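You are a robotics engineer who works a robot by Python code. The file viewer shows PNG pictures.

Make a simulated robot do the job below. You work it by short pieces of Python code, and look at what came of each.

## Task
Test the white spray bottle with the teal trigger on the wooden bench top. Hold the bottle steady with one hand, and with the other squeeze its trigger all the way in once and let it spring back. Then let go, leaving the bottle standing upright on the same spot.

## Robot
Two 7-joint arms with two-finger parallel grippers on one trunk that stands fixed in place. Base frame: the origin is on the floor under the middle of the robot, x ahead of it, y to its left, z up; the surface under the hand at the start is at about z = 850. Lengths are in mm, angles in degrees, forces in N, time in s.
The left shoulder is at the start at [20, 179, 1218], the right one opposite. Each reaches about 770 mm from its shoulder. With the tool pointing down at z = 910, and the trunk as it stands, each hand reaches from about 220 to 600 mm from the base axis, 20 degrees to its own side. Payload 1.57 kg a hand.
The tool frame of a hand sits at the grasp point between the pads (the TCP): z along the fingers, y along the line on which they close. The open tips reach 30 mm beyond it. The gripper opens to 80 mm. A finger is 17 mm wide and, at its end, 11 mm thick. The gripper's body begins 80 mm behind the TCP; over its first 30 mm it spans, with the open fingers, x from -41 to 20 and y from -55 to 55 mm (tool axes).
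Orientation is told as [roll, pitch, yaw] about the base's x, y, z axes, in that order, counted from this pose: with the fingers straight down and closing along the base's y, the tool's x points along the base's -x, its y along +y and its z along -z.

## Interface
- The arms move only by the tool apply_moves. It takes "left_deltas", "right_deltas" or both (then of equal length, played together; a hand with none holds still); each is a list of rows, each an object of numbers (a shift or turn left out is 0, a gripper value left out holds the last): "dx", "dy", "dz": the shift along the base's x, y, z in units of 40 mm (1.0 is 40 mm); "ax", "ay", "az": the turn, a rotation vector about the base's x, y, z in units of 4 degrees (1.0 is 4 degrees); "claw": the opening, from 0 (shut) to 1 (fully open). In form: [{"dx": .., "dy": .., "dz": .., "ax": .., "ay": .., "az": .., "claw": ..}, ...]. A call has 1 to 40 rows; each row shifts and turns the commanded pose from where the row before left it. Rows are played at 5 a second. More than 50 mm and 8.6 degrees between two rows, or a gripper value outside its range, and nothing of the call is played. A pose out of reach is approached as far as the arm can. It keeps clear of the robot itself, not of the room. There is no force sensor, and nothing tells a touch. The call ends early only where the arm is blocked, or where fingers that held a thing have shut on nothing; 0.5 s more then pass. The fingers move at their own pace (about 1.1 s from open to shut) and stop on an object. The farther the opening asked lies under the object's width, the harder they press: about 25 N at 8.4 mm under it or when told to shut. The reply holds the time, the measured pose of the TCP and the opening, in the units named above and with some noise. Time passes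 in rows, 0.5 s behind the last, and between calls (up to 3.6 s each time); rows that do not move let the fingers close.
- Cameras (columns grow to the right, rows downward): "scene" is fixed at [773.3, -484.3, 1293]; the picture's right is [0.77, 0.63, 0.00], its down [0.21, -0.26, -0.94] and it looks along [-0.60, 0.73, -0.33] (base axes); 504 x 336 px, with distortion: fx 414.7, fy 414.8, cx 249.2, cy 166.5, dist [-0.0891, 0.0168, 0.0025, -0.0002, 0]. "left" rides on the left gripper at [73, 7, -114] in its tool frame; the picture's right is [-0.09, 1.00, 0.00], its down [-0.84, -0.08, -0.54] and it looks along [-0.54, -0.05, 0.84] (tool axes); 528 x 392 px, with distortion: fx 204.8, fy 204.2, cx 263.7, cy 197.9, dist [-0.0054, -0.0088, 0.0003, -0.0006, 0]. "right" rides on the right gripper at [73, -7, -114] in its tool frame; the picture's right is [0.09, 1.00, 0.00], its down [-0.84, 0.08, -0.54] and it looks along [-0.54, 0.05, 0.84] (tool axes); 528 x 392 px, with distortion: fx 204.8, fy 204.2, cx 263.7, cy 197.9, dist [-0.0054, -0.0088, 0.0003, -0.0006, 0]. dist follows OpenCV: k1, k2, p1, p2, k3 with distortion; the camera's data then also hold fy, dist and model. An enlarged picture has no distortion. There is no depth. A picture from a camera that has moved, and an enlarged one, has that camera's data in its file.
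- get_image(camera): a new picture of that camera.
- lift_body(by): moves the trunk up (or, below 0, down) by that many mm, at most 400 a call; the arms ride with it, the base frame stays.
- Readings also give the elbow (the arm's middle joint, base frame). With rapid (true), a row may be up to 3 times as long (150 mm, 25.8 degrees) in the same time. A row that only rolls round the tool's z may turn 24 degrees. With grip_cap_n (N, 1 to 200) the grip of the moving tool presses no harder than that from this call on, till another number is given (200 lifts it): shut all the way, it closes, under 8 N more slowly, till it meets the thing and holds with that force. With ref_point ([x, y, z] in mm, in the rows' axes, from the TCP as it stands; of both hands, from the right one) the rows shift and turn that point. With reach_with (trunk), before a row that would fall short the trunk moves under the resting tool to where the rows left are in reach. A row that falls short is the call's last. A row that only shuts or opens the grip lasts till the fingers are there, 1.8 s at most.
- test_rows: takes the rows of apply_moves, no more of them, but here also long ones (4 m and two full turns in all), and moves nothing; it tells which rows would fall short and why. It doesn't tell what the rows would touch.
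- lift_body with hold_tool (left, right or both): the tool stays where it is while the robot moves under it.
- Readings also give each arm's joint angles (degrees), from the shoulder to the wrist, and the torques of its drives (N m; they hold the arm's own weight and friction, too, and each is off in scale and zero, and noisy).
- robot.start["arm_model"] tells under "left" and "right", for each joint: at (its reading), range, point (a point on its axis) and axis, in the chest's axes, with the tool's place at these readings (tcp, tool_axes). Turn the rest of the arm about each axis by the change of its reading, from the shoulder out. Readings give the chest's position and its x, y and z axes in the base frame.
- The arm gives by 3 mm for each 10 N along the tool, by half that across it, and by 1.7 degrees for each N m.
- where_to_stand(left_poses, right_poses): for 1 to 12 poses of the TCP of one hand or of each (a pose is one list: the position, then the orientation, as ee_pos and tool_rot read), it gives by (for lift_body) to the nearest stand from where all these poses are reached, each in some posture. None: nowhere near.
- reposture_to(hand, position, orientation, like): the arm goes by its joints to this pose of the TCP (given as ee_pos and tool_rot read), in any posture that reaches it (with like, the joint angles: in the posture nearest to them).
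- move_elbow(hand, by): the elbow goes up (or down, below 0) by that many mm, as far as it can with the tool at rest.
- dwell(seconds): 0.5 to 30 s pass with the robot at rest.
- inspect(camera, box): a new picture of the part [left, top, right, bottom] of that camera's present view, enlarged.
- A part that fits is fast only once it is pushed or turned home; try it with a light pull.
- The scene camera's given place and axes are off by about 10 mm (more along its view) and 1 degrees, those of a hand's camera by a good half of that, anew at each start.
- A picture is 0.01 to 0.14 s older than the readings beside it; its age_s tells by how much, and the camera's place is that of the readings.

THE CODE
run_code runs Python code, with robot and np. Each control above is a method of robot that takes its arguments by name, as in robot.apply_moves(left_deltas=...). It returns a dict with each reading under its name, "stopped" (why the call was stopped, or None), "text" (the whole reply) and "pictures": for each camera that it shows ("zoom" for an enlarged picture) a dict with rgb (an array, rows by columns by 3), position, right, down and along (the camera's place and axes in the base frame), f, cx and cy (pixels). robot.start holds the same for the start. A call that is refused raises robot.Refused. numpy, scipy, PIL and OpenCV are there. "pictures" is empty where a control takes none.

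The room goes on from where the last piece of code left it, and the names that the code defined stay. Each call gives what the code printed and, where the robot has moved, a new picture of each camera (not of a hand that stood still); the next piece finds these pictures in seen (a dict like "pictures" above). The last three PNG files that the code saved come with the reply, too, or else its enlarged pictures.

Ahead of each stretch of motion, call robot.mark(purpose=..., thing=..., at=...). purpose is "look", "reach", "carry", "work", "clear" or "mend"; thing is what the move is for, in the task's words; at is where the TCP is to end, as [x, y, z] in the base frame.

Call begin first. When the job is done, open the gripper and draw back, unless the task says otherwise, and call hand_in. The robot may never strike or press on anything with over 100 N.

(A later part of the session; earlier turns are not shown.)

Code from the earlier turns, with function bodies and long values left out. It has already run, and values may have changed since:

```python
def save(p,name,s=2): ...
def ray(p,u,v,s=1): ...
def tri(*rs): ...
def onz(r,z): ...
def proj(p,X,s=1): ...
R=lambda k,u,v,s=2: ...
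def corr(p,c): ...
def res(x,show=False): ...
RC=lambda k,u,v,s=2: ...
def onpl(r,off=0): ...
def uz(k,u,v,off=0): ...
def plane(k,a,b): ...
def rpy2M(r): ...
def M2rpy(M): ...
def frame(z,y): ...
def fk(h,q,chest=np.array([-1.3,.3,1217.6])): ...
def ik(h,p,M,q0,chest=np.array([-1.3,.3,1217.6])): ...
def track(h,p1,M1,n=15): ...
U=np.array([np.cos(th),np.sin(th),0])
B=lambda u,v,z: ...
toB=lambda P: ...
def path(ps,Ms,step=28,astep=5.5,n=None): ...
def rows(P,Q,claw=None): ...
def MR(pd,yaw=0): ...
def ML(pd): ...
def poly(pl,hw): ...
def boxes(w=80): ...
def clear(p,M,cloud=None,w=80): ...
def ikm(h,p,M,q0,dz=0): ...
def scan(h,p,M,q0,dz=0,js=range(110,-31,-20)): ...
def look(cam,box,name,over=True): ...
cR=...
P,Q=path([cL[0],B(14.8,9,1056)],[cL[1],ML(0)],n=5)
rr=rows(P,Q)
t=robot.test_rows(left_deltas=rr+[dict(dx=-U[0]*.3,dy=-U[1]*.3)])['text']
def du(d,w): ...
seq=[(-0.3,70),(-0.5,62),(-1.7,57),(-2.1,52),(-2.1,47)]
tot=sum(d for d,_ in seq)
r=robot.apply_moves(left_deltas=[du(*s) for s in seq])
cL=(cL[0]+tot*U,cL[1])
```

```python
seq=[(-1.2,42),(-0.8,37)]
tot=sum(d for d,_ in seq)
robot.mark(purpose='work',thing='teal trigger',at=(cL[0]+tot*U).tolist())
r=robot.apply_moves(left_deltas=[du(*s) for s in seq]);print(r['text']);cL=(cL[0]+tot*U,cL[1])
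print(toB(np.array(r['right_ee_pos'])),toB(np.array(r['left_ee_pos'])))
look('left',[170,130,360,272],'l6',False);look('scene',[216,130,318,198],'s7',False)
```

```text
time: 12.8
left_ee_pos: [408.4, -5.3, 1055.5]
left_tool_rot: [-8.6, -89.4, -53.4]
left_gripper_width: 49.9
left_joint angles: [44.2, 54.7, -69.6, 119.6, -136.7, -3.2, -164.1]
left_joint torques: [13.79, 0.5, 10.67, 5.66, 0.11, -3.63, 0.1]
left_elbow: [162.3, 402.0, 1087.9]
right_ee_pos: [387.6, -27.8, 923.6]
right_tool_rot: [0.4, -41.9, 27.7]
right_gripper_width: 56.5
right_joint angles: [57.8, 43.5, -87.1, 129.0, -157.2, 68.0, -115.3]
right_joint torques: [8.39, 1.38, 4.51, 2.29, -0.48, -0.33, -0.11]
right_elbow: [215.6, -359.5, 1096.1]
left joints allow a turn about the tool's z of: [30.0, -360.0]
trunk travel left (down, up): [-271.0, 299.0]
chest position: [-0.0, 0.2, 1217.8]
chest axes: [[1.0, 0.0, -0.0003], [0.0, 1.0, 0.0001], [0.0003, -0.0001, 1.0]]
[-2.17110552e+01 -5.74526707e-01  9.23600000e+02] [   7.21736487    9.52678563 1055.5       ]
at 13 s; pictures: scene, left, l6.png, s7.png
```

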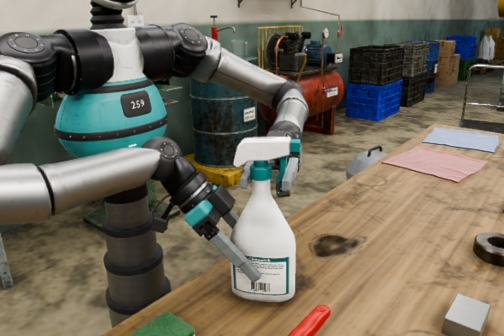

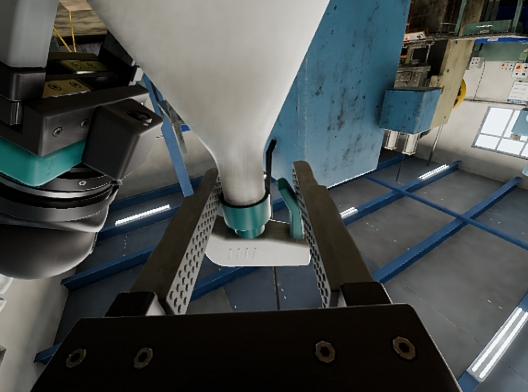

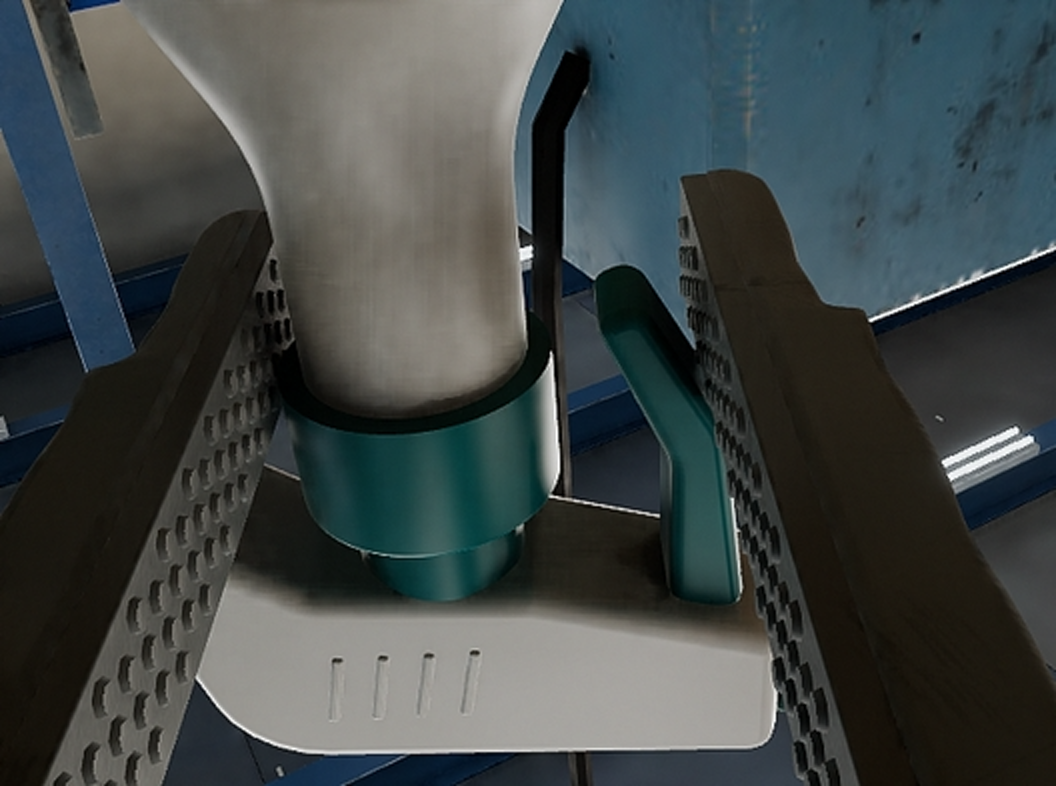

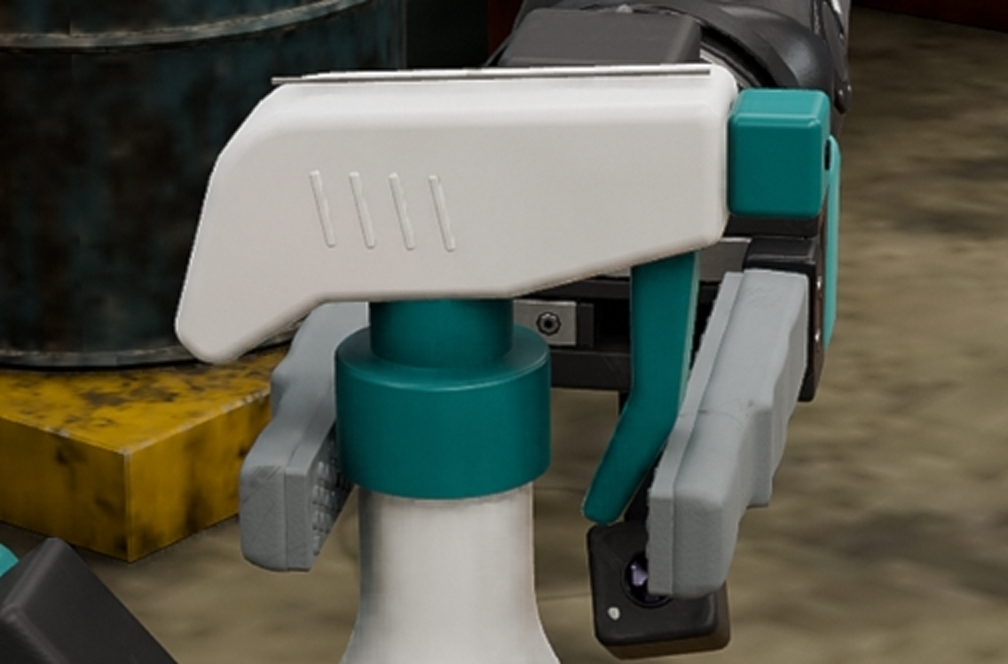

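```python
seq=[(2.4,48),(2.0,55),(2.4,62),(1.5,71),(0.4,80)]
tot=sum(d for d,_ in seq)
robot.mark(purpose='work',thing='teal trigger',at=(cL[0]+tot*U).tolist())
r=robot.apply_moves(left_deltas=[du(*s) for s in seq]);print(r['text']);cL=(cL[0]+tot*U,cL[1])
print(toB(np.array(r['right_ee_pos'])),toB(np.array(r['left_ee_pos'])))
look('left',[170,130,360,272],'l7',False);look('scene',[216,130,318,198],'s8',False)
```

```text
time: 14.8
left_ee_pos: [416.5, -2.6, 1056.1]
left_tool_rot: [26.6, -89.9, -88.9]
left_gripper_width: 80.0
left_joint angles: [47.9, 55.2, -73.3, 117.6, -136.8, -6.0, -162.5]
left_joint torques: [9.98, 2.26, 7.41, 2.85, 0.07, -1.27, 0.14]
left_elbow: [168.2, 402.7, 1095.3]
right_ee_pos: [388.1, -27.4, 923.1]
right_tool_rot: [0.2, -41.7, 27.8]
right_gripper_width: 56.5
right_joint angles: [57.9, 43.3, -87.1, 128.7, -157.1, 68.3, -115.4]
right_joint torques: [8.0, 1.59, 4.01, 2.99, -0.38, -0.12, -0.01]
right_elbow: [217.6, -357.8, 1098.6]
left joints allow a turn about the tool's z of: [30.0, -360.0]
trunk travel left (down, up): [-271.0, 299.0]
chest position: [-0.1, 0.4, 1217.8]
chest axes: [[1.0, 0.0, -0.0002], [0.0, 1.0, -0.0001], [0.0002, 0.0001, 1.0]]
[-2.10817928e+01 -4.56083451e-01  9.23100000e+02] [  15.63681359    8.10802447 1056.1       ]
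at 15 s; pictures: scene, left, l7.png, s8.png
```

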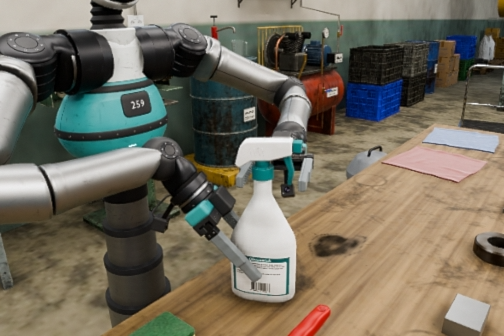

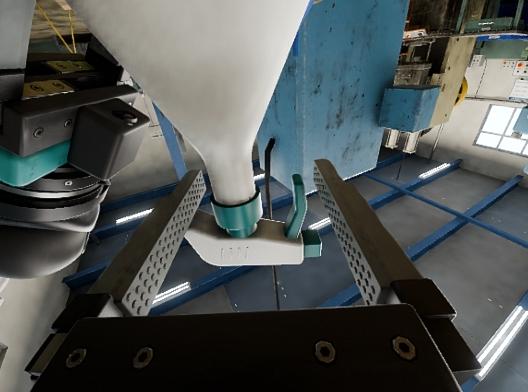

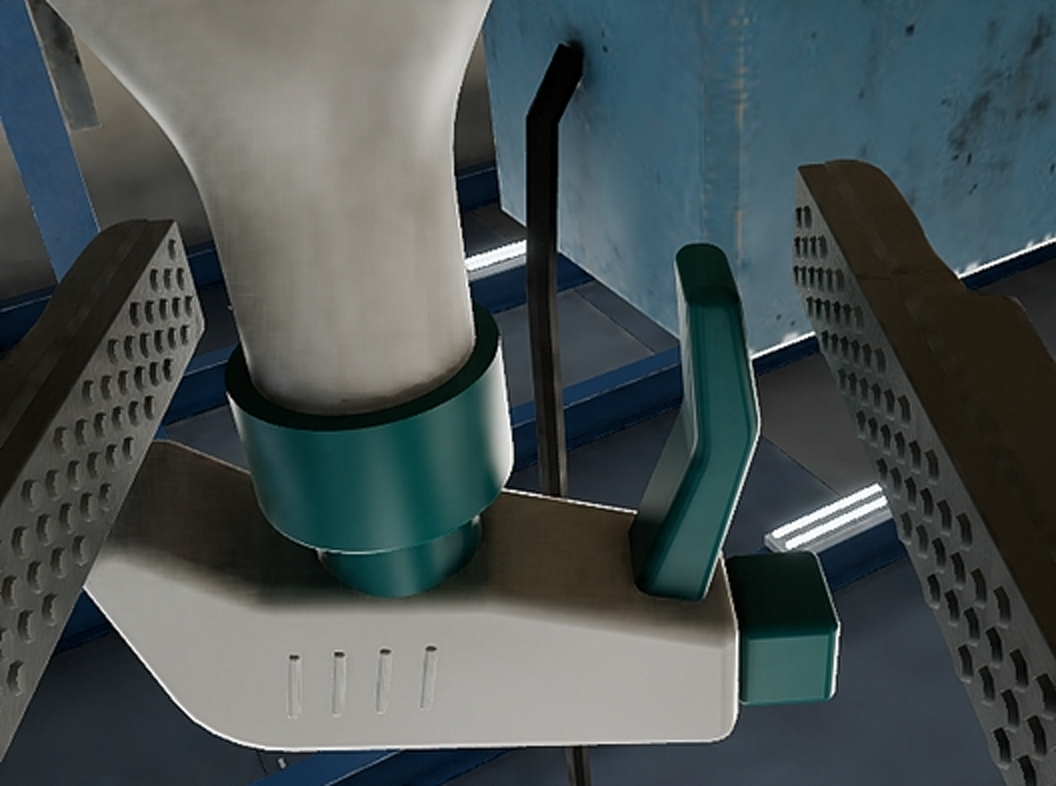

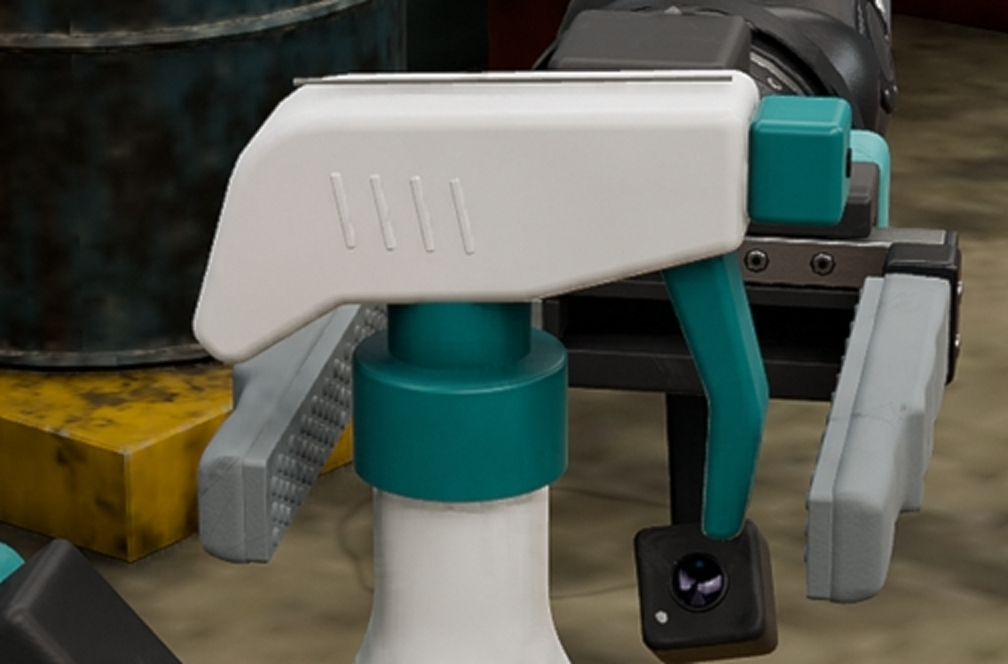

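```python
PL2,QL2=path([cL[0],B(15,130,1058)],[cL[1],ML(0)],n=6)
PR2,QR2=path([cR[0],B(-72,-1,922),B(-95,-30,925),B(-98,-95,965),B(-98,-135,1005)],[cR[1],MR(53),MR(53),MR(59,-4),MR(64,-8)],n=13)
cr=[min(clear(p,M)) for p,M in zip(PR2,QR2)];cl=[min(clear(p,M)) for p,M in zip(PL2,QL2)];print(cr,cl)
rr=[{'claw':1.0}]+rows(PR2,QR2)
t1=robot.test_rows(left_deltas=rows(PL2,QL2))['text'];t2=robot.test_rows(right_deltas=rr)['text'];print(t1,t2)
if 'short' not in t1+t2 and min(cr)>8:
    robot.mark(purpose='clear',thing='teal trigger',at=PL2[-1].tolist())
    r=robot.apply_moves(left_deltas=rows(PL2,QL2));print(r['stopped'])
    if not r['stopped']:
        robot.mark(purpose='clear',thing='white spray bottle',at=PR2[-1].tolist())
        r=robot.apply_moves(right_deltas=rr);print(r['text'])
    look('scene',[120,120,360,310],'s9')
```

```text
[11.0, 11.0, 12.0, 15.0, 18.0, 17.0, 17.0, 18.0, 22.0, 32.0, 43.0, 55.0, 65.0, 73.0] [9.0, 8.0, 10.0, 28.0, 52.0, 72.0, 86.0]
every row is in reach every row is in reach
None
time: 20.1
left_ee_pos: [359.5, 104.3, 1056.9]
left_tool_rot: [31.9, -89.9, -94.1]
left_gripper_width: 80.0
left_joint angles: [51.2, 79.6, -84.1, 124.8, -146.0, -25.0, -151.8]
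left_joint torques: [7.43, 4.88, 6.44, 2.5, 0.24, -1.1, 0.21]
left_elbow: [85.7, 458.4, 1168.8]
right_ee_pos: [381.1, -182.7, 1006.3]
right_tool_rot: [0.0, -26.0, 20.2]
right_gripper_width: 79.5
right_joint angles: [74.4, 68.8, -78.1, 132.6, -114.2, 72.9, -134.6]
right_joint torques: [7.7, 2.17, 5.32, 0.74, -0.46, -0.28, -0.1]
right_elbow: [147.5, -438.6, 1187.1]
right joints allow a turn about the tool's z of: [310.0, -40.0]
trunk travel left (down, up): [-271.0, 299.0]
chest position: [-0.4, 0.2, 1217.8]
chest axes: [[1.0, 0.0, 0.0001], [0.0, 1.0, 0.0001], [-0.0001, -0.0001, 1.0]]
at 20 s; pictures: scene, right, left, s9.png
```

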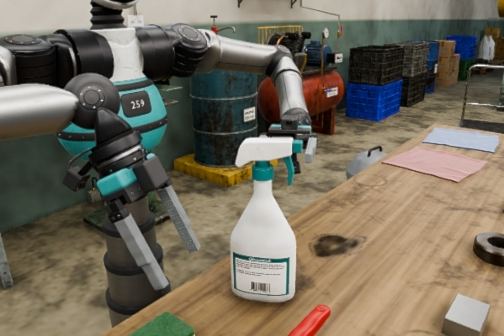

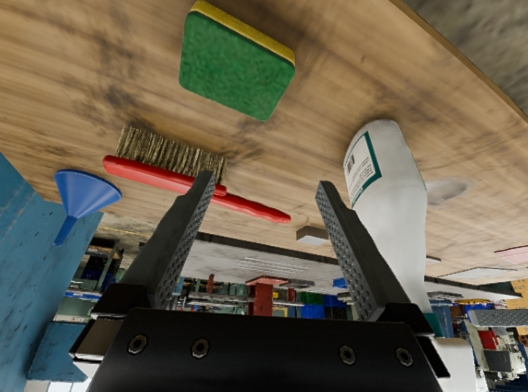

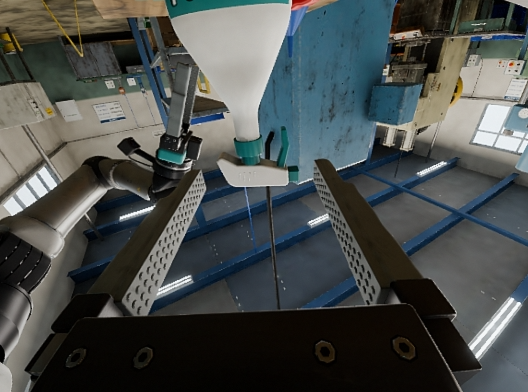

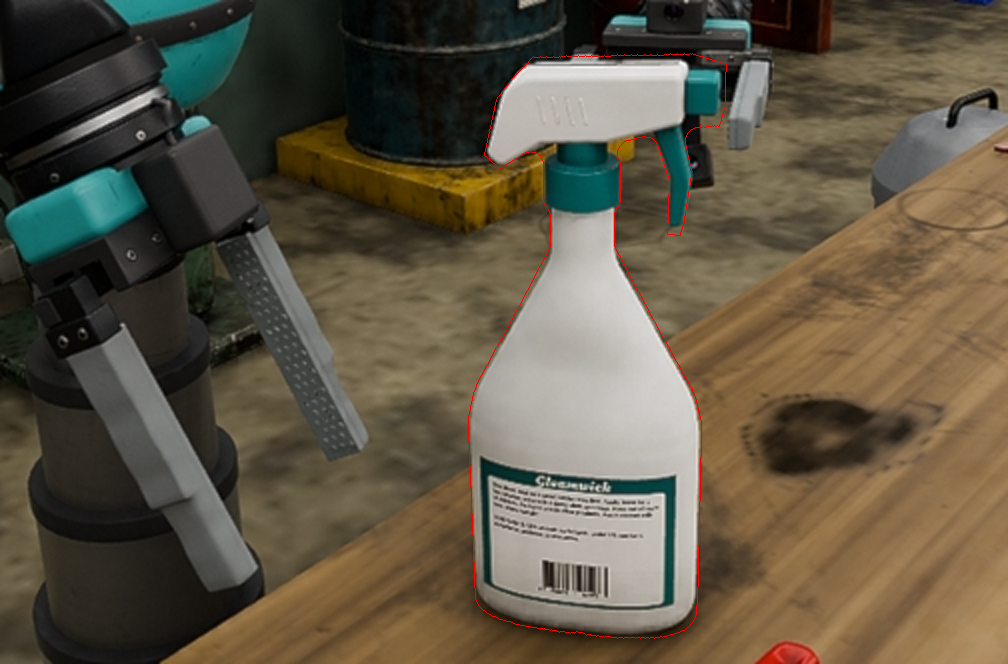

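Request:
hand_in()

```text
Handed in.
```

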